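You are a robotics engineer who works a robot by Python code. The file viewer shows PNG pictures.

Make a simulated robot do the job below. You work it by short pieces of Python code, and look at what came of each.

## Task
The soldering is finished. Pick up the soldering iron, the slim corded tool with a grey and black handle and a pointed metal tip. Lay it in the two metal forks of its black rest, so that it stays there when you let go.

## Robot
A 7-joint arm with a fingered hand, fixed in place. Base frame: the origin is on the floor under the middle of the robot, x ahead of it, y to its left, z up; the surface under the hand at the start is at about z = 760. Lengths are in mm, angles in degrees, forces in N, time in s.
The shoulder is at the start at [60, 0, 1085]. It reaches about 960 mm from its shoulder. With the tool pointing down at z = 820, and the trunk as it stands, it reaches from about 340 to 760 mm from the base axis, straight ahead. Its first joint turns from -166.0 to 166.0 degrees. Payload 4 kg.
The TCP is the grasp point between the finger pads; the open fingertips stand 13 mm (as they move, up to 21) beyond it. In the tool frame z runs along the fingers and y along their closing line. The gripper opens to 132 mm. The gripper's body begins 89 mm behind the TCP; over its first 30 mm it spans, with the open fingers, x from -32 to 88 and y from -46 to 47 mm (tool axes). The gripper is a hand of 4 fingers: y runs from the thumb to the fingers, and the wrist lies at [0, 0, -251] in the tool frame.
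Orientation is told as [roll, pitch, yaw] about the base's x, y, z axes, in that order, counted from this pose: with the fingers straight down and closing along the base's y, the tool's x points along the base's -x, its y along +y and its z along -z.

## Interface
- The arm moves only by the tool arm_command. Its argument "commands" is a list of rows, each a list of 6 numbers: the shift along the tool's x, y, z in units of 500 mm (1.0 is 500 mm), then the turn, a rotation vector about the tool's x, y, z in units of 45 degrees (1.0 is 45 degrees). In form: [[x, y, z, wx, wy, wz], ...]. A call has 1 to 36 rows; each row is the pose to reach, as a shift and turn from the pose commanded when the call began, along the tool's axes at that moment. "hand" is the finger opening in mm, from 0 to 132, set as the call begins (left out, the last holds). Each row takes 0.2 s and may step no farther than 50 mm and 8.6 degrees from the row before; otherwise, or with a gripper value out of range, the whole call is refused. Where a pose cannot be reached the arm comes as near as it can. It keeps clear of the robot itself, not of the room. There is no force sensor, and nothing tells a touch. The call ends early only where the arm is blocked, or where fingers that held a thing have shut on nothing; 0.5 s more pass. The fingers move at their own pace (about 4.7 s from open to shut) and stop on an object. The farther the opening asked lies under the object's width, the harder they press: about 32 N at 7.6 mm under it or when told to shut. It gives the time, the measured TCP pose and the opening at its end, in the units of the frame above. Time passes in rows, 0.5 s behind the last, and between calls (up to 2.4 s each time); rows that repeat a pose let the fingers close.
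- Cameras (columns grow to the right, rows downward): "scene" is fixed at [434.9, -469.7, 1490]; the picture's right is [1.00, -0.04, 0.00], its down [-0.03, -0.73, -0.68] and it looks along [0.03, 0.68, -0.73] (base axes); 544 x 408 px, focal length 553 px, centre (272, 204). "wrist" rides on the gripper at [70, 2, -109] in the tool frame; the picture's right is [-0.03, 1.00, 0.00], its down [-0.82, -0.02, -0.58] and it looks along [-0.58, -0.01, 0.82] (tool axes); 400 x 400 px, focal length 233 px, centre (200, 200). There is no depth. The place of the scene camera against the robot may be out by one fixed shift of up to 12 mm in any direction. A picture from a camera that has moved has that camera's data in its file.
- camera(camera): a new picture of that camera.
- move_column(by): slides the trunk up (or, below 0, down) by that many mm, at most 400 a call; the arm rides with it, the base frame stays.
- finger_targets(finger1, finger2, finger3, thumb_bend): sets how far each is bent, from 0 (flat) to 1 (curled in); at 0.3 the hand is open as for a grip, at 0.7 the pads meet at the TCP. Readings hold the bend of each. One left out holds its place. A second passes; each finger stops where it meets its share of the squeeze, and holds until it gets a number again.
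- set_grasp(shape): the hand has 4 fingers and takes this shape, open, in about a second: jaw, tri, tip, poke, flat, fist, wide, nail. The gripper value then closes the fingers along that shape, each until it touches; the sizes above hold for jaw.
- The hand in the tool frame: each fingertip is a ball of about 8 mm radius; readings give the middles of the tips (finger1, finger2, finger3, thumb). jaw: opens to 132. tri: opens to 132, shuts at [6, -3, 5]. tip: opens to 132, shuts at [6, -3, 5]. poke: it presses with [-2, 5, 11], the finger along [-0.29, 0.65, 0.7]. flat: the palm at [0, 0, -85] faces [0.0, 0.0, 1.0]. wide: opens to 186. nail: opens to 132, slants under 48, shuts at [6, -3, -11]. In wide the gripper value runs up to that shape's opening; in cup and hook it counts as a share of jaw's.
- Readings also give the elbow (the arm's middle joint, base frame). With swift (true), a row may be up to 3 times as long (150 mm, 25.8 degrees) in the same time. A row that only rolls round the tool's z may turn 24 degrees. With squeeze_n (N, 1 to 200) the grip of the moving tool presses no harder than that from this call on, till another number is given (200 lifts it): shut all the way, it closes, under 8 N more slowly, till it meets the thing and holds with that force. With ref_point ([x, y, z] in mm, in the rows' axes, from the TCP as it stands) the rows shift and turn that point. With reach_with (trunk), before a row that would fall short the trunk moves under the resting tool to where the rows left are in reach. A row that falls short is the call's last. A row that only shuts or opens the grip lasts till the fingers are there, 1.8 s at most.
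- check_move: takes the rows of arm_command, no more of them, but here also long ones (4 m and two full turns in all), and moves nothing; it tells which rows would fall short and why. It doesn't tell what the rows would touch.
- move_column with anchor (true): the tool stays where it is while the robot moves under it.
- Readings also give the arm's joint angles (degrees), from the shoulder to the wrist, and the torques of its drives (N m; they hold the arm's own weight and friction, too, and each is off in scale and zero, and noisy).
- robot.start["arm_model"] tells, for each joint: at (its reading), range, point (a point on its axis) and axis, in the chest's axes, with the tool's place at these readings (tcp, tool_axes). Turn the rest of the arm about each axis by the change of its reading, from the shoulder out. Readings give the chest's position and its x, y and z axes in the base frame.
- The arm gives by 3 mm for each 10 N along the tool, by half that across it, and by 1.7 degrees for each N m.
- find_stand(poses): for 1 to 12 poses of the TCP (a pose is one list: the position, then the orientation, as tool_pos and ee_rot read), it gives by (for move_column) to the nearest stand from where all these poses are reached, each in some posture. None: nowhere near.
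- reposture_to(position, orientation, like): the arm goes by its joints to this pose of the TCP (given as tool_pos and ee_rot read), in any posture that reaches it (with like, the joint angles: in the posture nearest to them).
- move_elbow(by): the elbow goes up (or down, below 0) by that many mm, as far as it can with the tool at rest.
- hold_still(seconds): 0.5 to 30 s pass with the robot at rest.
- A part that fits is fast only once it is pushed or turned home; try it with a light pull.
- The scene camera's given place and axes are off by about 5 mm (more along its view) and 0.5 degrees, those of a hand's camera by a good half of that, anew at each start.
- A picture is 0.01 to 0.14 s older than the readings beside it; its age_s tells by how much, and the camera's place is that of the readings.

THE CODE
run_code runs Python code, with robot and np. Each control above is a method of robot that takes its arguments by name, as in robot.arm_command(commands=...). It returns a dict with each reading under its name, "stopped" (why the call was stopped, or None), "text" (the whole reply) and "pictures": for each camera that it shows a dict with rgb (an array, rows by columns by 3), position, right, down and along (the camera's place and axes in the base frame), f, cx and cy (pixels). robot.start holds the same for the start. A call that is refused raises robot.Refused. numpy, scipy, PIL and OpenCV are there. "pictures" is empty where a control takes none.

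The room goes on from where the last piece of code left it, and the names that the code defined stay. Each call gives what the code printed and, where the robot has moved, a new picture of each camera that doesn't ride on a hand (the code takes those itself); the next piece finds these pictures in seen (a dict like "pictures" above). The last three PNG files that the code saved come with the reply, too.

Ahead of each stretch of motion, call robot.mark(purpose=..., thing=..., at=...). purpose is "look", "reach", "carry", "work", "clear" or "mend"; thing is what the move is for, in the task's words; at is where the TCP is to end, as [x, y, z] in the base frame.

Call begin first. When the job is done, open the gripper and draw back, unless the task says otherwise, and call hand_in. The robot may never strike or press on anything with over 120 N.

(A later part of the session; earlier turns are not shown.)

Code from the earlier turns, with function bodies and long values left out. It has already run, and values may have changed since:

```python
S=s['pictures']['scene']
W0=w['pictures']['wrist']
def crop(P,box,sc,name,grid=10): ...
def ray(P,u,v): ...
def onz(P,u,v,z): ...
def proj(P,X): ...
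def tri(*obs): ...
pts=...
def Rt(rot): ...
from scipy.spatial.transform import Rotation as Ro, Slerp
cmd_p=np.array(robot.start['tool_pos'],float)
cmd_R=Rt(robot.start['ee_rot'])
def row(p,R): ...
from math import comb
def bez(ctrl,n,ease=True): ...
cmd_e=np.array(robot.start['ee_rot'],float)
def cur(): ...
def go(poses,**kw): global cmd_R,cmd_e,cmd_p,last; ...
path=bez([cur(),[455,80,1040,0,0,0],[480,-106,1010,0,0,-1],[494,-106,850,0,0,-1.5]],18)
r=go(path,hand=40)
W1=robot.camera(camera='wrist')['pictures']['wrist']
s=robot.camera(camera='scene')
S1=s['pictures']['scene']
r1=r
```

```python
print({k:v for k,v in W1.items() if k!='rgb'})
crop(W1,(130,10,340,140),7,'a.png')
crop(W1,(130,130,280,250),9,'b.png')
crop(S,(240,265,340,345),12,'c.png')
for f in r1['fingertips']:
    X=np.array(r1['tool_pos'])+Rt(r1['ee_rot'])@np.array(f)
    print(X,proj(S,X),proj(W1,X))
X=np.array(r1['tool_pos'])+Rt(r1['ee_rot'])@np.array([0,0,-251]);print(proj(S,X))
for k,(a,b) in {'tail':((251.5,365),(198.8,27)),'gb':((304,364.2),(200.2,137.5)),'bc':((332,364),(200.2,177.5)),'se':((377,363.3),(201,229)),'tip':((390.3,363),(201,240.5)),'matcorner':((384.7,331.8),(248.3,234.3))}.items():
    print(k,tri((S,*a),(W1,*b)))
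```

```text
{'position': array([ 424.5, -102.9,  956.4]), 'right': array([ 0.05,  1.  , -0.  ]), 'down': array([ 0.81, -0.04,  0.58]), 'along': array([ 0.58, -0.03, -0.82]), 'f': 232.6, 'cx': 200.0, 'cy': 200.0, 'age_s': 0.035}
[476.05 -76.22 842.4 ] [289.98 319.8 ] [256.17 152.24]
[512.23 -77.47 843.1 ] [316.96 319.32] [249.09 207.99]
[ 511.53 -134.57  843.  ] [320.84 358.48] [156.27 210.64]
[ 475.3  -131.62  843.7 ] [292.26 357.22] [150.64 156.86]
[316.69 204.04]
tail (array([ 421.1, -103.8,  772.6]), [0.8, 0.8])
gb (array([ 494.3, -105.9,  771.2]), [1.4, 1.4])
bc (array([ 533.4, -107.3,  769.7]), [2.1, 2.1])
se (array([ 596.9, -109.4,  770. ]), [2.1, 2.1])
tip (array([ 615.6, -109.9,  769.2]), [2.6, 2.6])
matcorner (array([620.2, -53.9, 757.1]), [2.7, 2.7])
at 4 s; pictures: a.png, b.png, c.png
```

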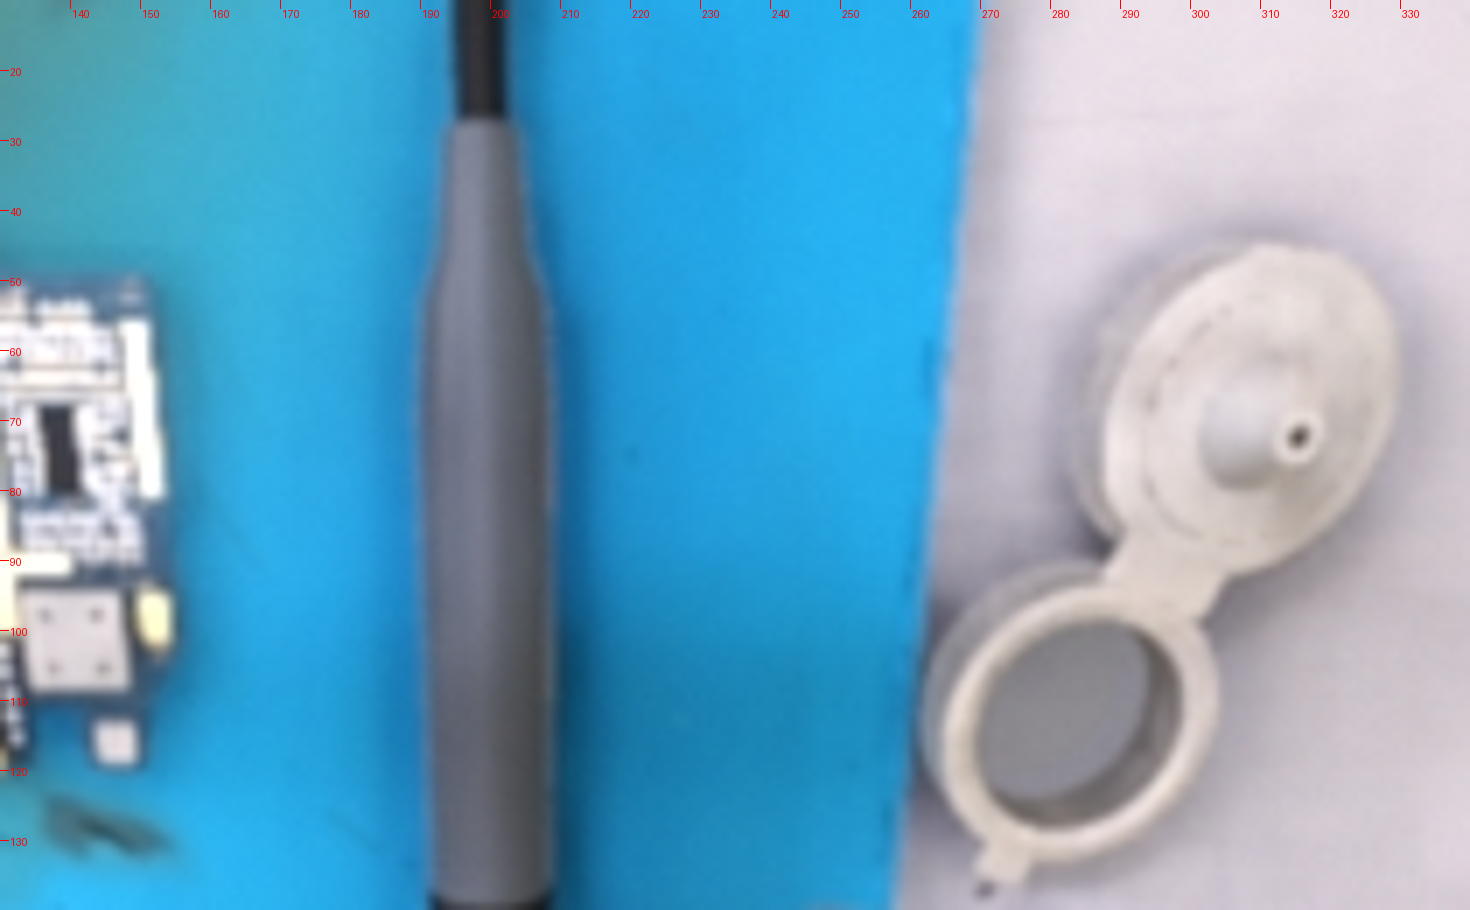

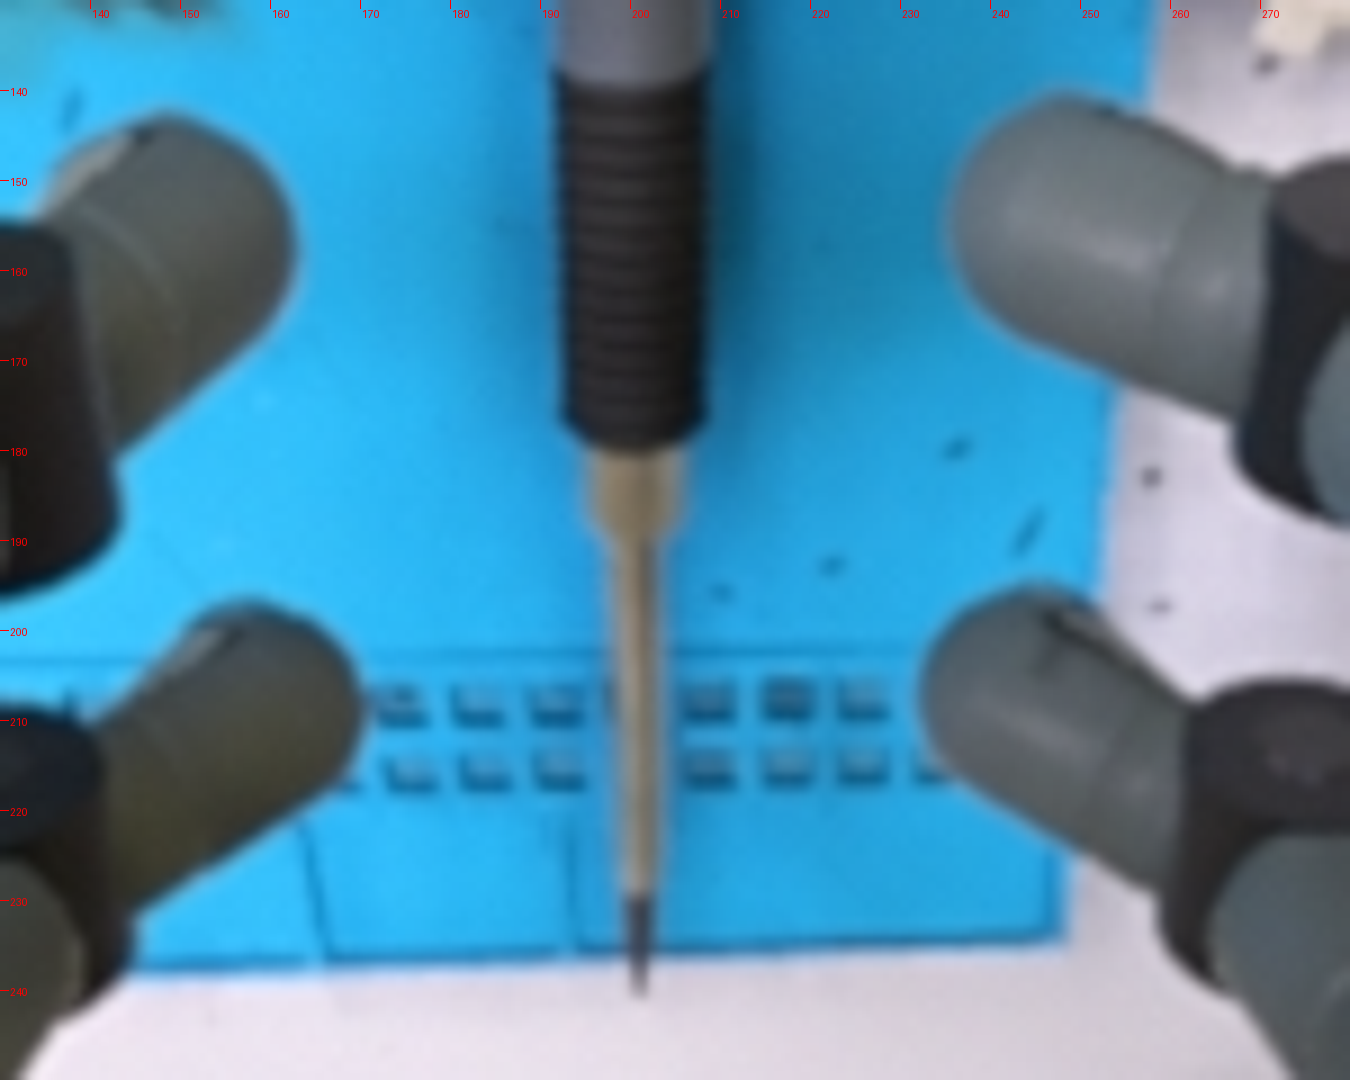

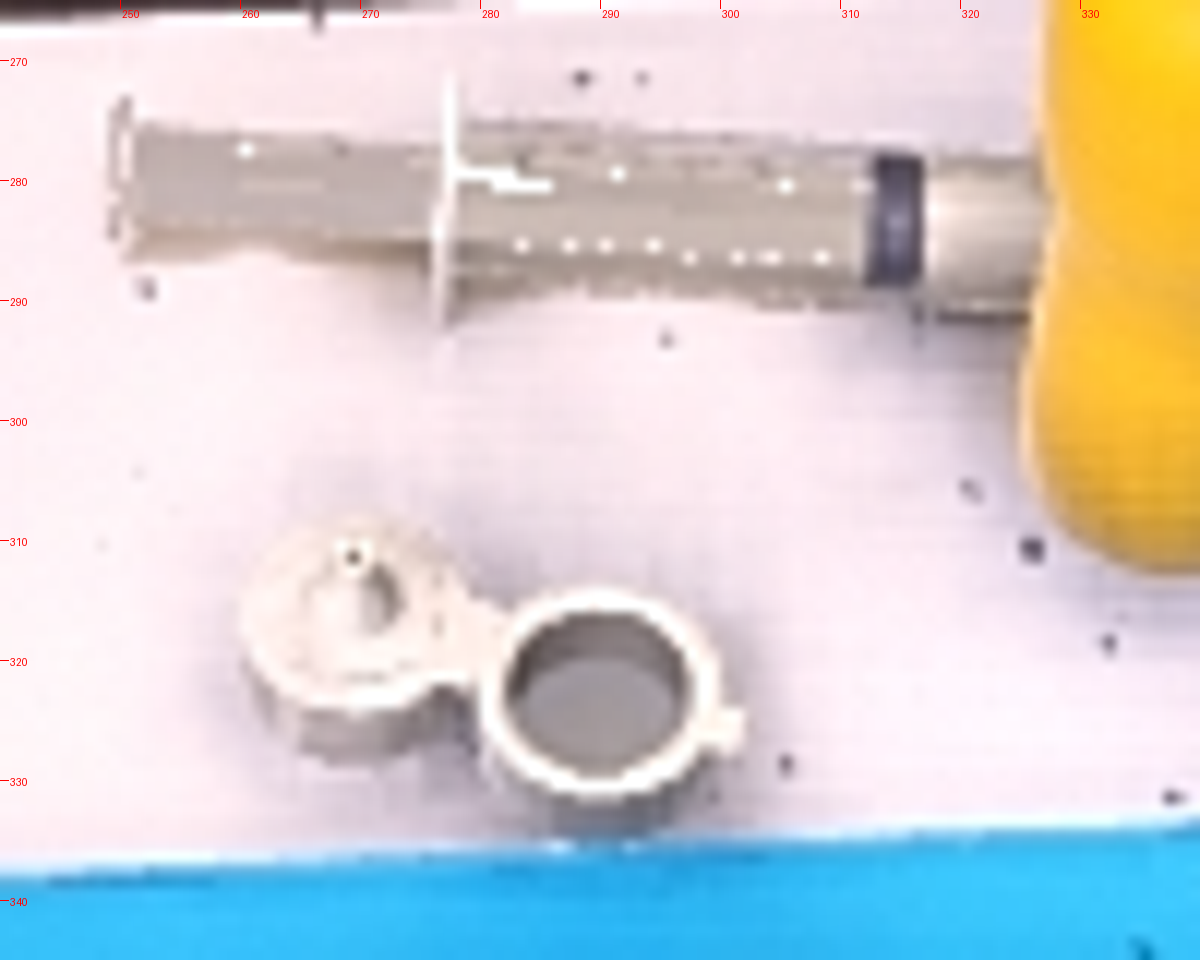

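```python
crop(W0,(0,70,110,180),11,'a.png')
crop(W1,(250,0,400,210),6,'b.png')
crop(S1,(220,150,380,380),5,'c.png')
```

```text
at 4 s; pictures: a.png, b.png, c.png
```

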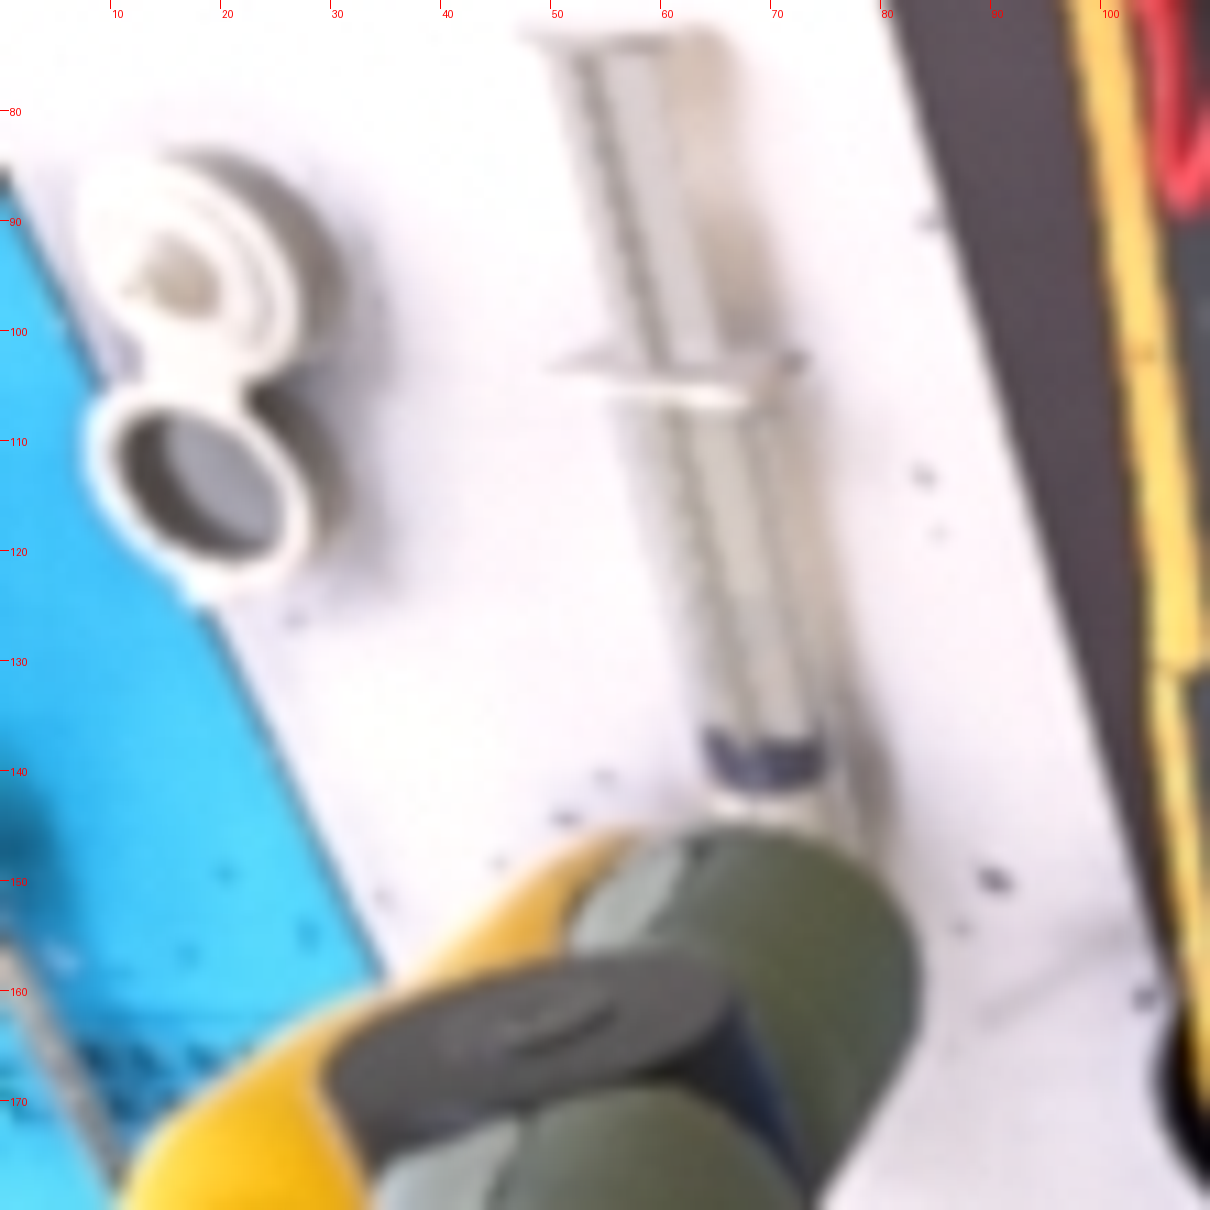

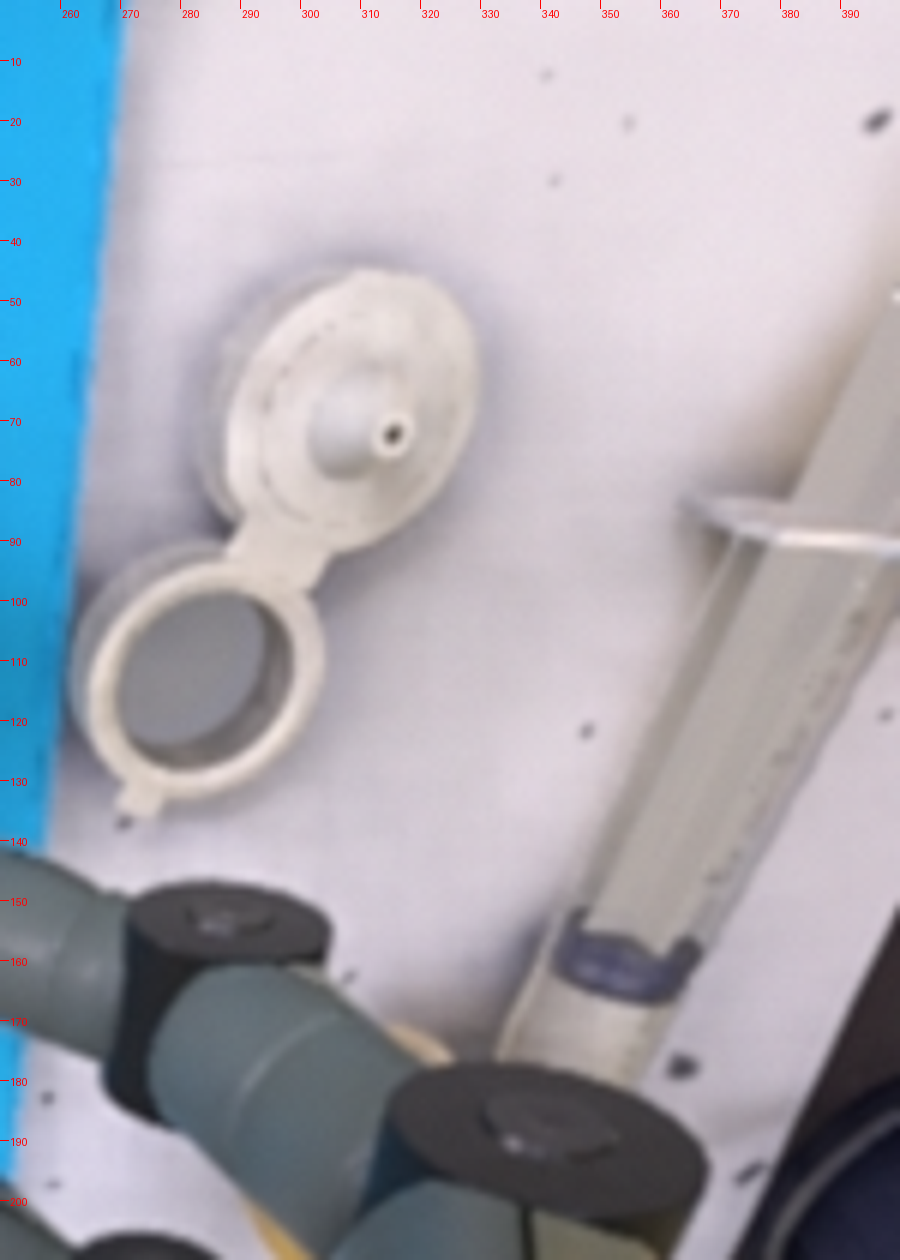

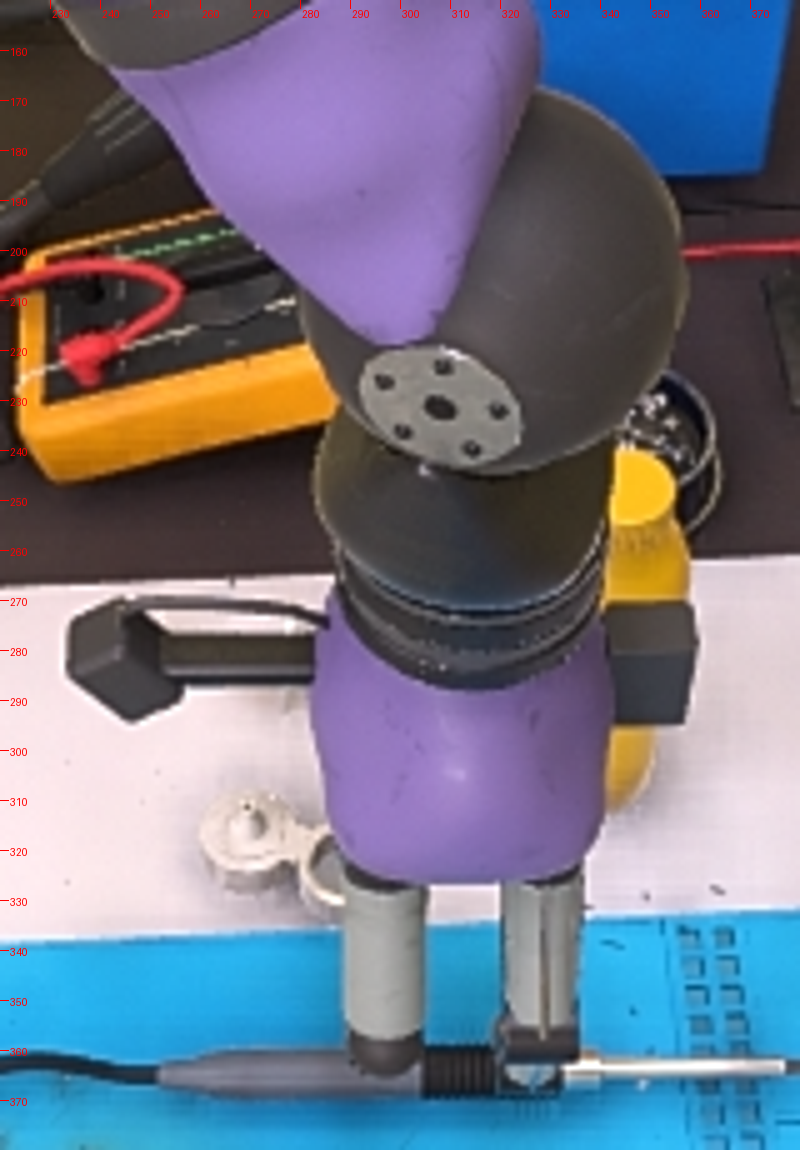

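```python
from scipy.optimize import least_squares
views={'S':S,'W0':W0,'W1':W1}
obs={k:{'S':a,'W0':b} for k,(a,b) in pts.items() if k in('nearV','nearL','nearR','farV','farL','farR','spool','baseNR','paperNL','boxNR','boxFR','boxNL','bottletop')}
obs.update({
'sp1':{'S':(305.5,328.7),'W0':(26.6,126.3),'W1':(270.6,137)},
'sp2':{'S':(295.6,293.2),'W1':(347.8,121.7)},
'sp3':{'S':(252.2,289),'W1':(396.2,20)},
'sp4':{'S':(288.5,271.5),'W0':(84,113.2),'W1':(397.6,119)},
'sp5':{'W0':(90.4,150),'W1':(363.6,177.7)},
'sp6':{'S':(337.8,331.4),'W0':(34.8,151.4),'W1':(257.8,182.8)},
'sp7':{'S':(326,310.7),'W0':(51.3,144.3)},
'sp8':{'S':(321,305.7),'W0':(55,140.5),'W1':(308.2,162.6)},
'sp9':{'W0':(104,160.7),'W1':(375,195.5)},
'm1':{'S':(335.3,344),'W0':(20.4,149.4),'W1':(236.3,179.7)},
'm2':{'S':(346.7,352.3),'W0':(17,156.7),'W1':(222.5,192.8)},
'm3':{'S':(342.5,338.8),'W0':(28,155),'W1':(244.3,189)},
'caphole':{'S':(269.4,311.4),'W0':(11.7,96.2),'W1':(315.5,72.2)},
'tail':{'S':(251.5,365),'W1':(198.8,27)},'gb':{'S':(304,364.2),'W1':(200.2,137.5)},'bc':{'S':(331.8,364),'W1':(200.3,176.5)},'se':{'S':(377,363.3),'W1':(201,228.5)},'tip':{'S':(390.3,363),'W1':(201,240.5)}})
known=[('S',[467.1,188.39,1048.43],(276.6,80.8),1.0),('S',[431.5,188.99,1048.23],(250.4,82),1.0),('S',[494,-105,1099.3],(318.7,206),1.0),
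('W1',[476.05,-76.7,842.9],(249.3,154),2),('W1',[512.23,-77.9,843.1],(244.8,207),2),('W1',[511.53,-134.1,843.],(157.8,208.8),2),('W1',[475.3,-131.2,843.7],(149,156.7),2)]
def corr(P,c):
    A=np.stack([P['right'],P['down'],P['along']],1);B=A@Ro.from_rotvec(c[3:6],degrees=True).as_matrix()
    Q=dict(P);Q.update(position=P['position']+A@c[:3],right=B[:,0],down=B[:,1],along=B[:,2]);return Q
def ba():
    global cS,cW,X3
    names=list(obs);X0=np.array([tri(*[(views[v],*uv) for v,uv in obs[n].items()])[0] for n in names])
    def res(x):
        C={v:corr(P,x[:6] if v=='S' else x[6:12]) for v,P in views.items()};X=x[12:].reshape(-1,3)
        r=[x[:3]/np.array([6,6,9]),x[3:6]/.5,x[6:9]/2.5,x[9:12]/.35]
        for n,p in zip(names,X):
            for v,uv in obs[n].items(): r.append((proj(C[v],p)-uv)/.5)
        for v,p,uv,s in known: r.append((proj(C[v],p)-uv)/s)
        return np.concatenate(r)
    o=least_squares(res,np.r_[np.zeros(12),X0.ravel()],loss='soft_l1')
    cS,cW=o.x[:6],o.x[6:12];X3=dict(zip(names,o.x[12:].reshape(-1,3)))
    sd=np.sqrt(np.diag(np.linalg.inv(o.jac.T@o.jac)))[12:].reshape(-1,3)
    print(cS,cW,np.sqrt(np.mean(o.fun**2)))
    for n,s in zip(names,sd): print(n,X3[n],s)
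ba()
```

```text
[-1.01 -2.22 -8.55 -0.01 -0.16  0.11] [ 1.15  0.7  -5.75 -0.15  0.31 -0.01] 1.0397119934525478
nearV [662.3  174.59 820.17] [1.63 1.35 2.29]
nearL [662.22 197.61 844.32] [1.6  1.33 2.25]
nearR [662.78 151.72 842.97] [1.57 1.32 2.2 ]
farV [778.61 174.9  826.68] [1.85 1.6  2.51]
farL [778.1  198.74 849.76] [1.81 1.59 2.47]
farR [778.5  151.5  848.93] [1.74 1.55 2.39]
spool [715.31 110.36 782.34] [1.77 1.46 2.44]
baseNR [643.65 143.34 763.29] [1.74 1.39 2.45]
paperNL [348.13  80.37 757.88] [1.36 1.16 2.18]
bottletop [552.16   1.73 898.43] [1.48 1.16 1.76]
boxNR [442.88 257.49 892.39] [1.28 0.97 2.22]
boxFR [649.31 255.51 893.51] [1.55 1.27 2.19]
boxNL [443.77 445.38 888.84] [1.69 2.46 3.95]
sp1 [500.43 -41.04 757.96] [1.25 0.97 2.05]
sp2 [490.27  25.13 756.28] [1.64 2.64 4.25]
sp3 [419.95  73.79 700.82] [ 1.62 54.71 81.15]
sp4 [488.08  64.67 759.78] [1.61 1.2  1.96]
sp5 [547.21  57.8  758.41] [1.4  1.23 1.84]
sp6 [548.49 -47.77 757.56] [1.36 0.99 2.03]
sp7 [534.88 -10.98 758.1 ] [1.4  1.15 2.11]
sp8 [527.85  -1.43 757.85] [1.32 1.08 1.97]
sp9 [569.65  77.48 758.7 ] [1.46 1.28 1.84]
m1 [542.04 -70.28 760.5 ] [1.32 0.95 2.05]
m2 [557.08 -84.02 760.25] [1.35 0.93 2.03]
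m3 [553.83 -61.64 759.96] [1.35 0.97 2.02]
caphole [446.57 -24.   783.26] [1.1  0.98 1.97]
tail [ 417.93 -101.69  767.87] [1.03 0.81 2.41]
gb [ 493.07 -104.39  769.8 ] [1.26 0.84 2.4 ]
bc [ 531.81 -105.94  768.89] [1.31 0.86 2.14]
se [ 596.04 -108.35  770.96] [1.46 0.93 2.06]
tip [ 614.73 -109.05  771.  ] [1.5  0.95 2.05]
at 4 s; pictures: none, as the robot has not moved
```

```python
del obs['sp3']
robot.mark(purpose='reach',thing='soldering iron',at=[494,-104.5,774])
r2=go(bez([cur(),[494,-105.2,775.3,0,0,-2.1]],6),hand=30)
W2=robot.camera(camera='wrist')['pictures']['wrist']
print(W2['position'])
crop(W2,(0,0,400,400),3,'w.png',20)
C=corr(W2,cW)
for n in ('tail','gb','bc','se','tip','m1','m2','m3','sp1','sp6','caphole'): print(n,proj(C,X3[n]))
crop(W2,(130,110,280,310),7,'b.png')
```

```text
time: 5.7
tool_pos: [493.7, -104.1, 778.3]
ee_rot: [0.0, -0.1, -2.0]
opening: 30.2
shape: jaw
bend: [0.61, 0.61, 0.61, 0.61]
fingertips: [[18.2, 22.3, 4.6], [-18.0, 23.2, 5.8], [-18.0, -23.2, 5.7], [17.5, -23.2, 5.4]]
joint angles: [9.7, 44.7, -4.9, 113.2, 9.2, 22.3, -109.7]
joint torques: [1.44, -12.48, 1.46, -1.43, -0.16, -0.39, -0.22]
elbow: [341.5, -49.1, 1322.7]
joints allow a turn about the tool's z of: [330.0, -130.0]
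trunk travel left (down, up): [-530.0, 60.0]
chest position: [-0.4, 0.7, 1085.0]
chest axes: [[1.0, -0.0002, 0.0004], [0.0002, 1.0, -0.0002], [-0.0004, 0.0002, 1.0]]
stopped None
[ 423.1 -101.6  887.8]
tail [194.87  27.2 ]
gb [198.84 179.99]
bc [199.86 226.34]
se [201.25 283.49]
tip [201.57 295.94]
m1 [247.21 226.84]
m2 [228.82 241.37]
m3 [257.11 236.97]
sp1 [294.61 175.59]
sp6 [274.79 229.13]
caphole [375.14  95.12]
at 6 s; pictures: scene, w.png, b.png
```

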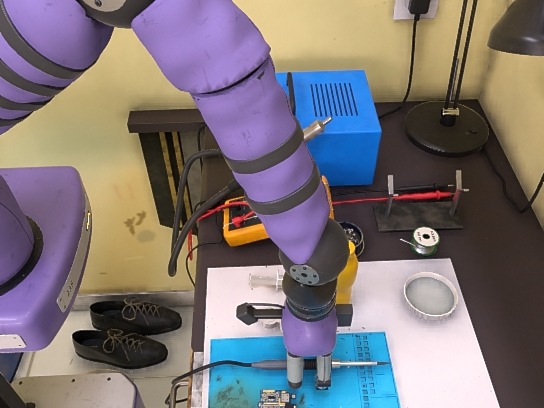

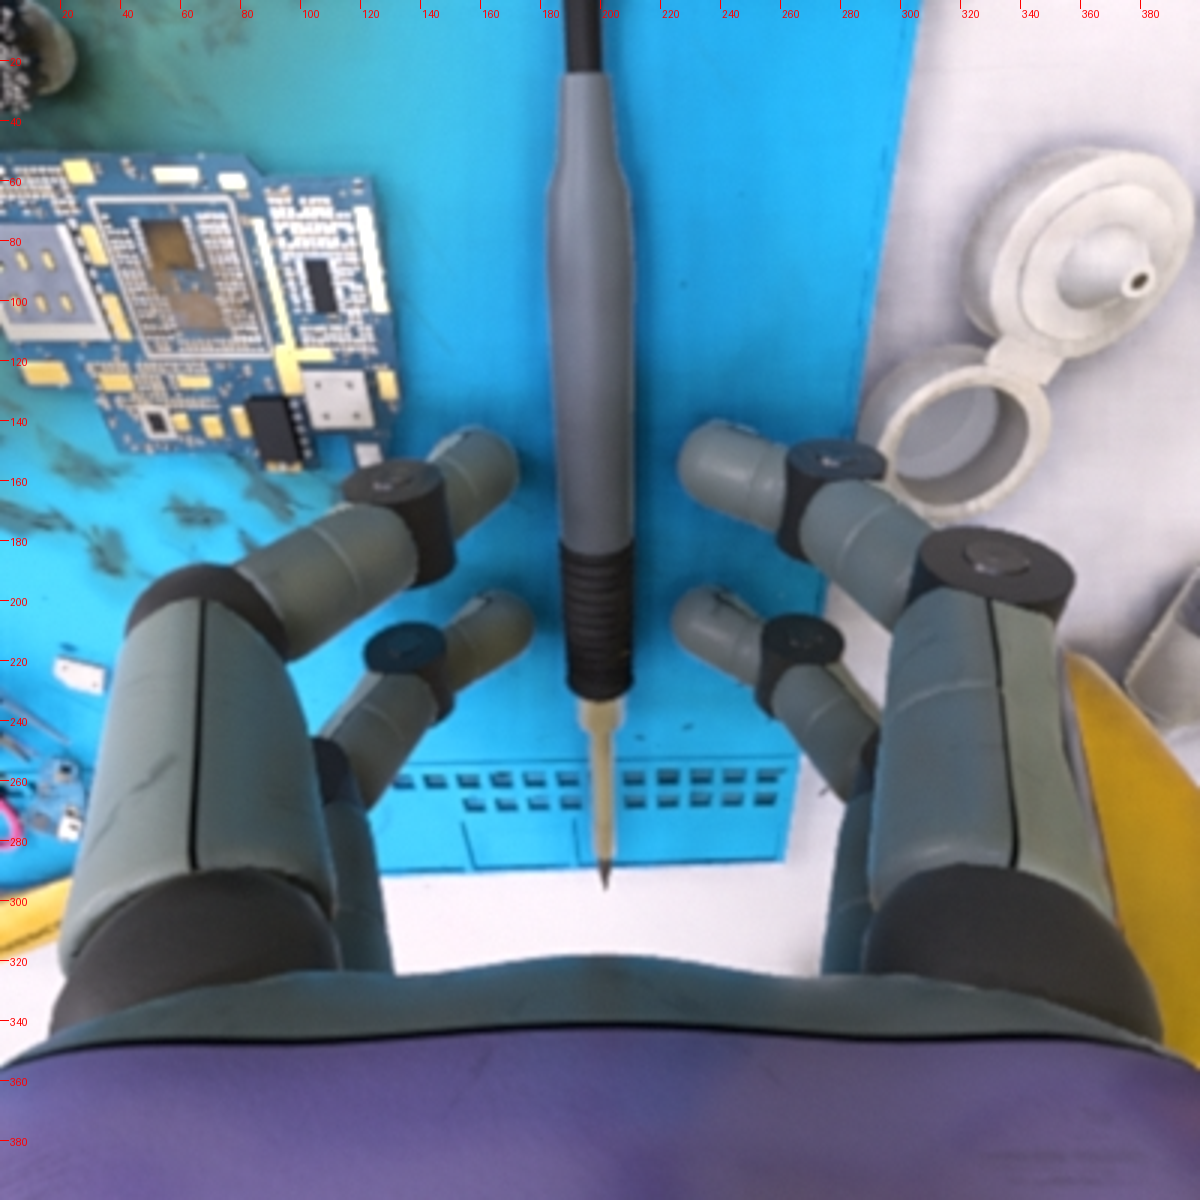

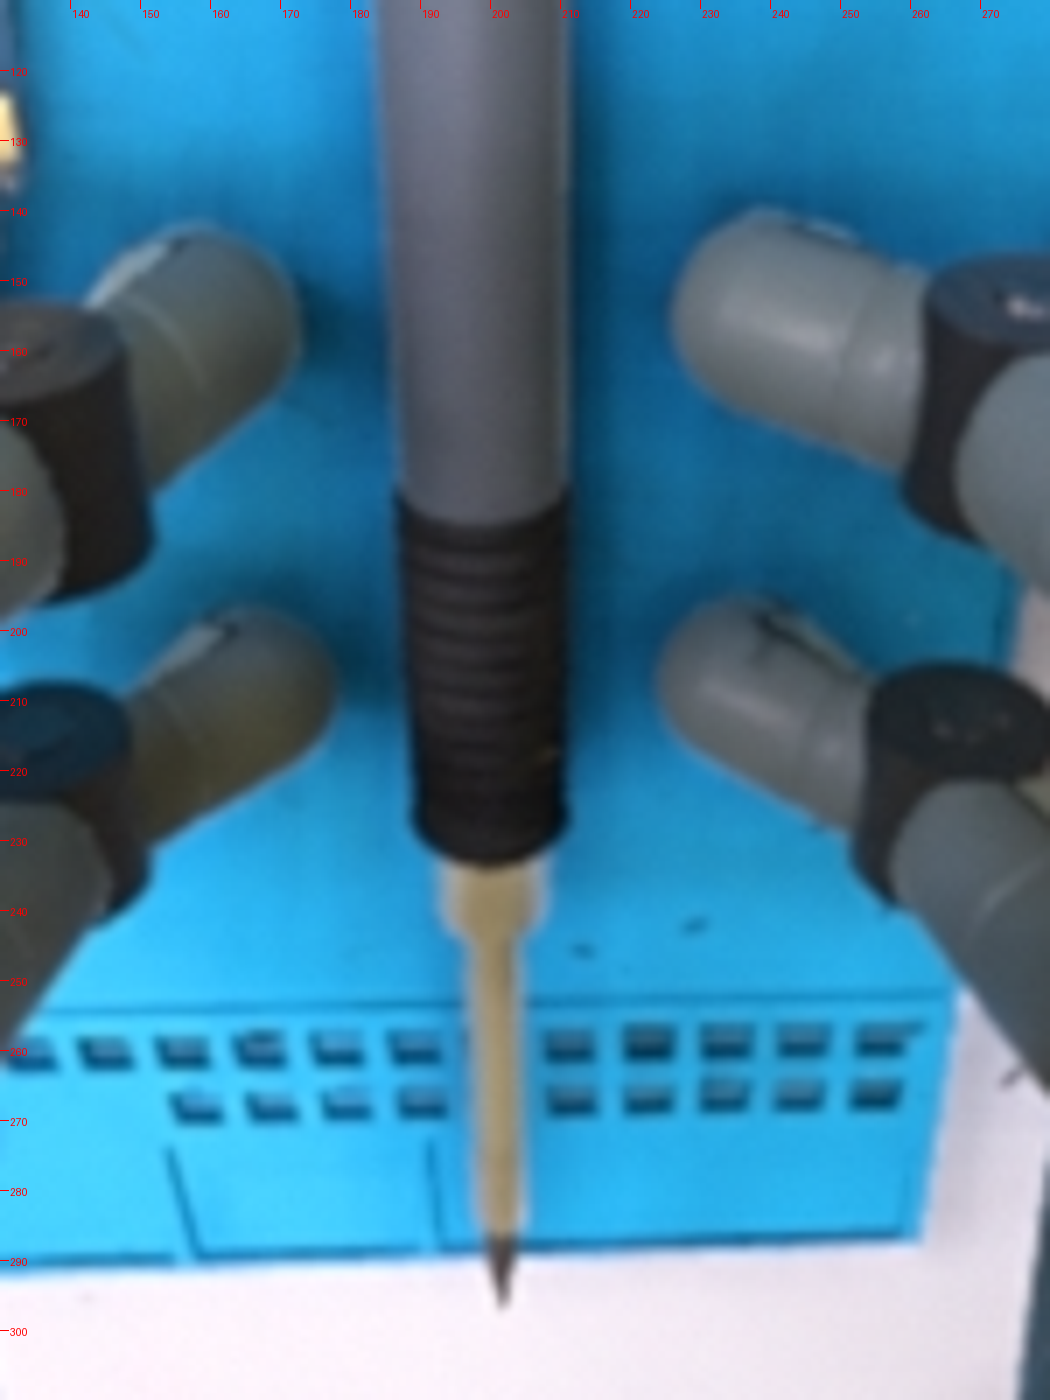

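```python
robot.mark(purpose='reach',thing='soldering iron',at=[494,-104.5,778])
p=[494,-105.5,778.6,0,0,-2.1]
r3=go([p,p,p,p],hand=0,squeeze_n=20)
W3=robot.camera(camera='wrist')['pictures']['wrist']
crop(W3,(0,0,400,400),3,'w.png',20)
```

```text
time: 7.0
tool_pos: [494.5, -104.5, 779.3]
ee_rot: [-0.1, 0.0, -2.0]
opening: 11.8
shape: jaw
bend: [0.66, 0.66, 0.65, 0.67]
fingertips: [[18.4, 14.2, 5.4], [-18.3, 13.4, 5.3], [-18.0, -16.2, 4.8], [18.4, -13.7, 5.7]]
joint angles: [9.5, 44.7, -5.1, 113.2, 9.1, 22.4, -109.5]
joint torques: [0.89, -15.07, 2.03, -2.08, -0.02, 0.18, -0.15]
elbow: [343.3, -49.1, 1324.8]
joints allow a turn about the tool's z of: [330.0, -130.0]
trunk travel left (down, up): [-530.0, 60.0]
chest position: [0.1, 0.5, 1084.7]
chest axes: [[1.0, -0.0002, 0.0], [0.0002, 1.0, 0.0], [0.0, 0.0, 1.0]]
stopped None
at 7 s; pictures: scene, w.png
```

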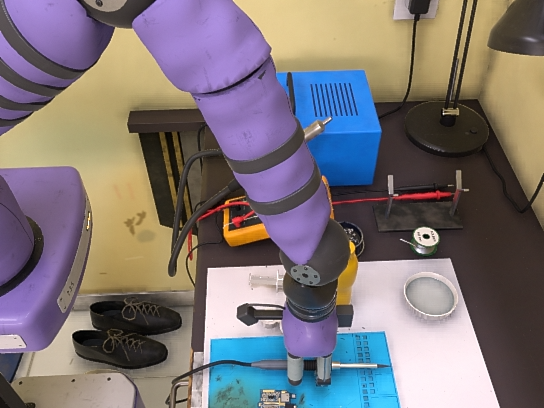

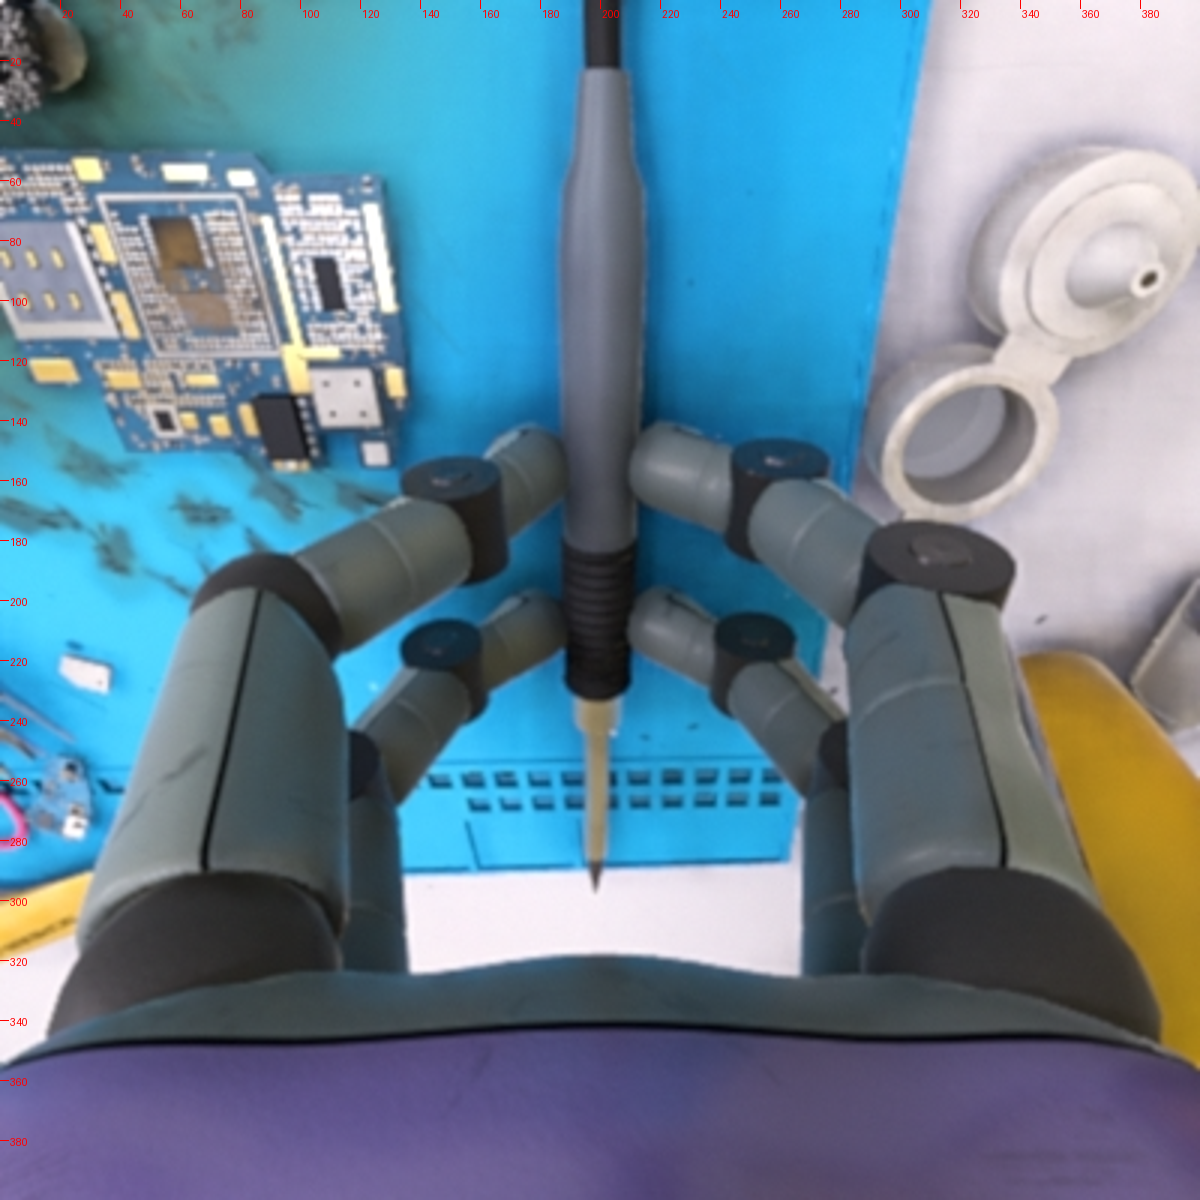

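```python
robot.mark(purpose='carry',thing='soldering iron',at=[490,-85,925])
r4=go(bez([cur(),[494,-106,880,0,0,-2],[490,-85,925,3,0,-1]],8))
W4=robot.camera(camera='wrist')['pictures']['wrist'];S4=robot.camera(camera='scene')['pictures']['scene']
crop(W4,(0,0,400,400),3,'w.png',20);crop(S4,(120,180,480,408),4,'s.png',20)
```

```text
time: 9.5
tool_pos: [489.0, -86.4, 923.9]
ee_rot: [3.0, -0.2, -1.3]
opening: 9.6
shape: jaw
bend: [0.68, 0.68, 0.66, 0.67]
fingertips: [[17.9, 13.0, 5.0], [-17.9, 11.7, 5.4], [-17.1, -14.8, 4.3], [18.7, -12.4, 4.9]]
joint angles: [7.7, 26.1, -6.5, 113.3, 8.9, 41.5, -109.0]
joint torques: [1.56, -14.63, 1.44, -5.18, -0.02, 0.31, -0.18]
elbow: [253.7, -29.8, 1400.1]
joints allow a turn about the tool's z of: [330.0, -130.0]
trunk travel left (down, up): [-530.0, 60.0]
chest position: [0.3, 0.4, 1084.6]
chest axes: [[1.0, -0.0002, -0.0003], [0.0002, 1.0, 0.0001], [0.0003, -0.0001, 1.0]]
stopped None
at 10 s; pictures: scene, w.png, s.png
```

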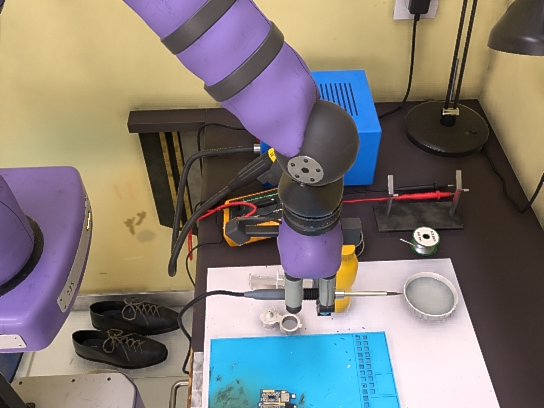

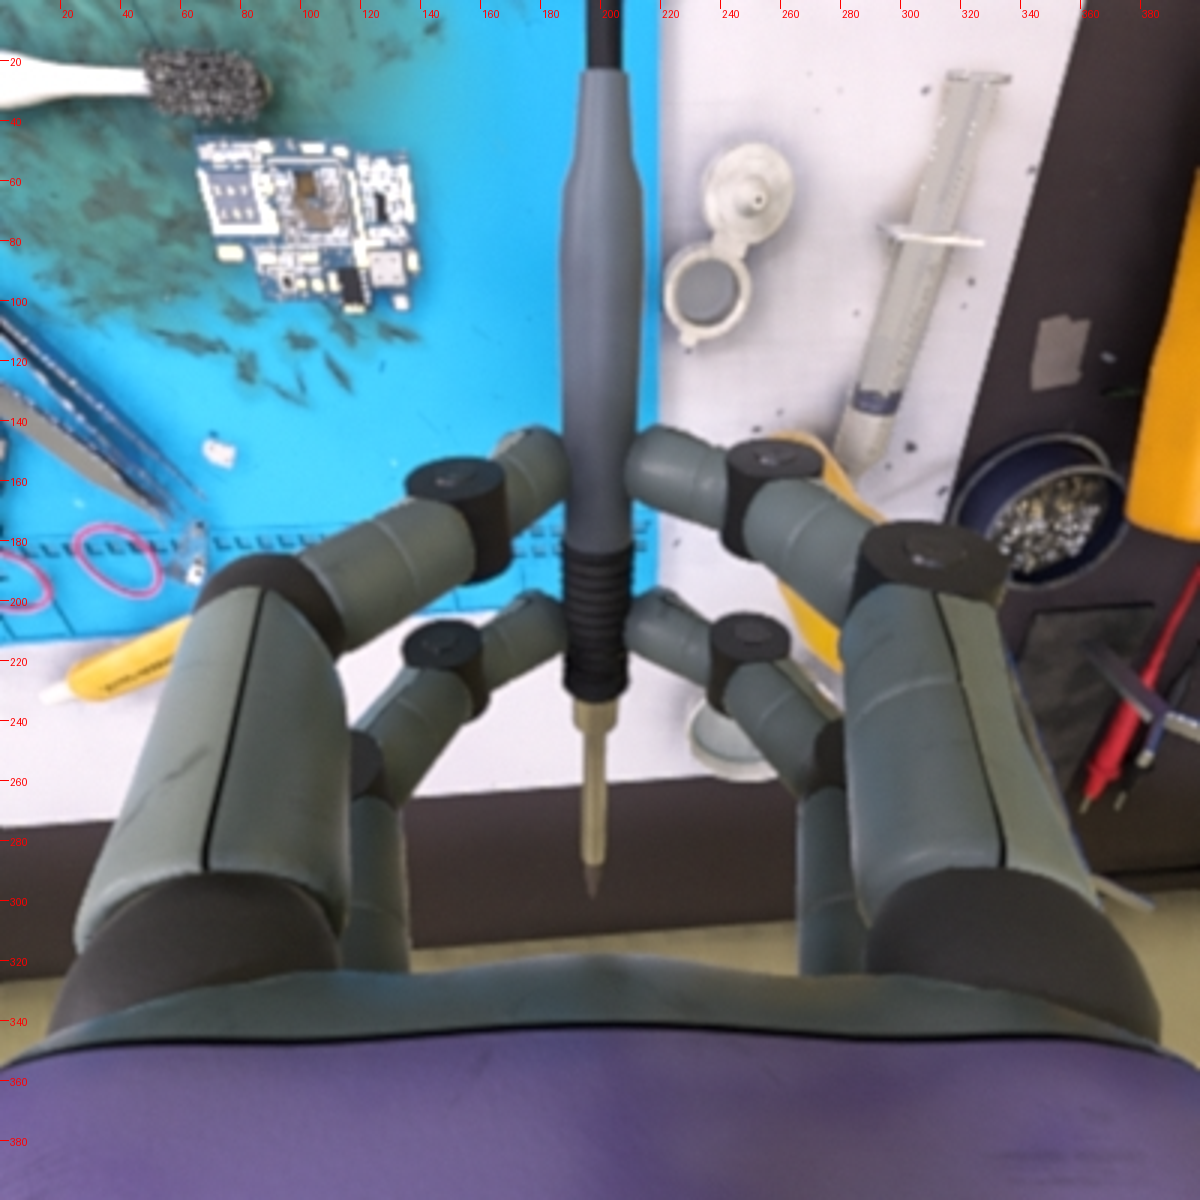

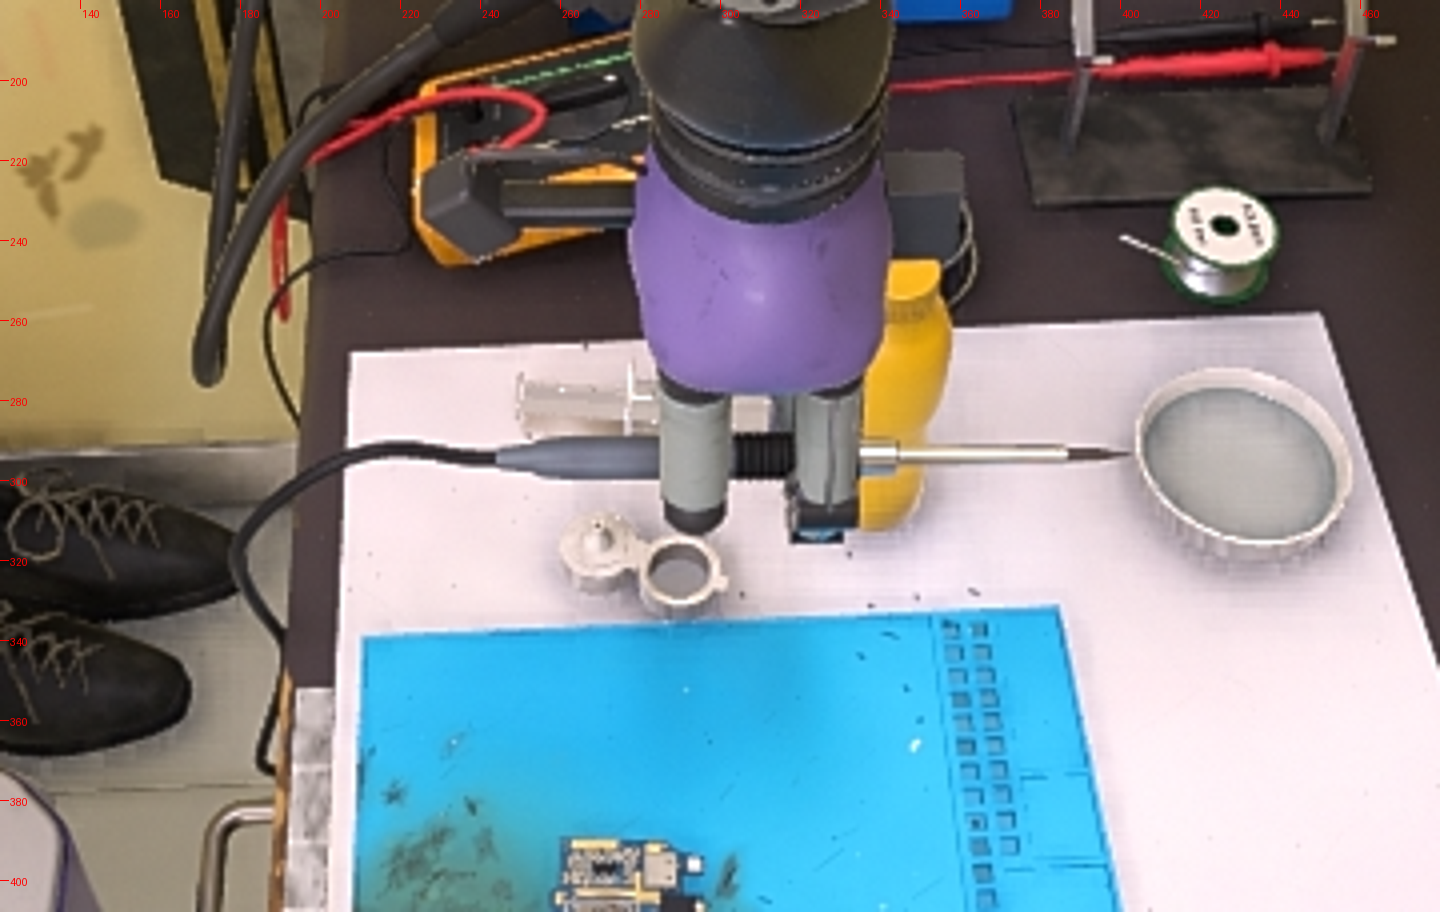

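```python
robot.mark(purpose='carry',thing='soldering iron',at=[575,135,950])
path=bez([cur(),[485,-55,975,8,0,0],[480,115,965,22,0,3],[575,135,950,28,0,3]],12)
print(path)
r5=go(path)
W5=robot.camera(camera='wrist')['pictures']['wrist'];S5=robot.camera(camera='scene')['pictures']['scene']
crop(W5,(0,0,400,400),3,'w.png',20);crop(S5,(120,0,544,408),3,'s.png',20)
```

```text
[[489.16 -78.57 932.97   3.94   0.    -0.81]
 [488.17 -64.96 942.63   5.58   0.    -0.48]
 [487.77 -44.7  950.94   7.77   0.    -0.03]
 [488.67 -19.63 956.94  10.31   0.     0.47]
 [491.51   8.37 960.6   13.1    0.     1.  ]
 [496.94  37.5  962.13  16.     0.     1.53]
 [505.55  65.88 961.81  18.91   0.     2.02]
 [517.77  91.4  960.    21.69   0.     2.44]
 [533.28 111.77 957.21  24.14   0.     2.74]
 [550.21 125.28 954.15  26.06   0.     2.92]
 [565.19 132.29 951.59  27.33   0.     2.99]
 [575.   135.   950.    28.     0.     3.  ]]
time: 13.0
tool_pos: [574.5, 135.3, 950.4]
ee_rot: [28.1, -0.1, 3.1]
opening: 9.9
shape: jaw
bend: [0.68, 0.68, 0.66, 0.67]
fingertips: [[17.9, 13.0, 5.0], [-17.9, 11.7, 5.4], [-18.0, -13.9, 5.9], [19.1, -11.5, 5.1]]
joint angles: [4.1, 36.3, 8.4, 95.3, 29.5, 52.7, -109.3]
joint torques: [0.94, -17.23, 3.02, -5.17, 0.46, 0.3, -0.15]
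elbow: [306.6, -11.4, 1359.5]
joints allow a turn about the tool's z of: [300.0, -130.0]
trunk travel left (down, up): [-530.0, 60.0]
chest position: [0.1, 0.5, 1084.3]
chest axes: [[1.0, -0.0002, -0.0001], [0.0002, 1.0, 0.0], [0.0001, 0.0, 1.0]]
stopped None
at 13 s; pictures: scene, w.png, s.png
```

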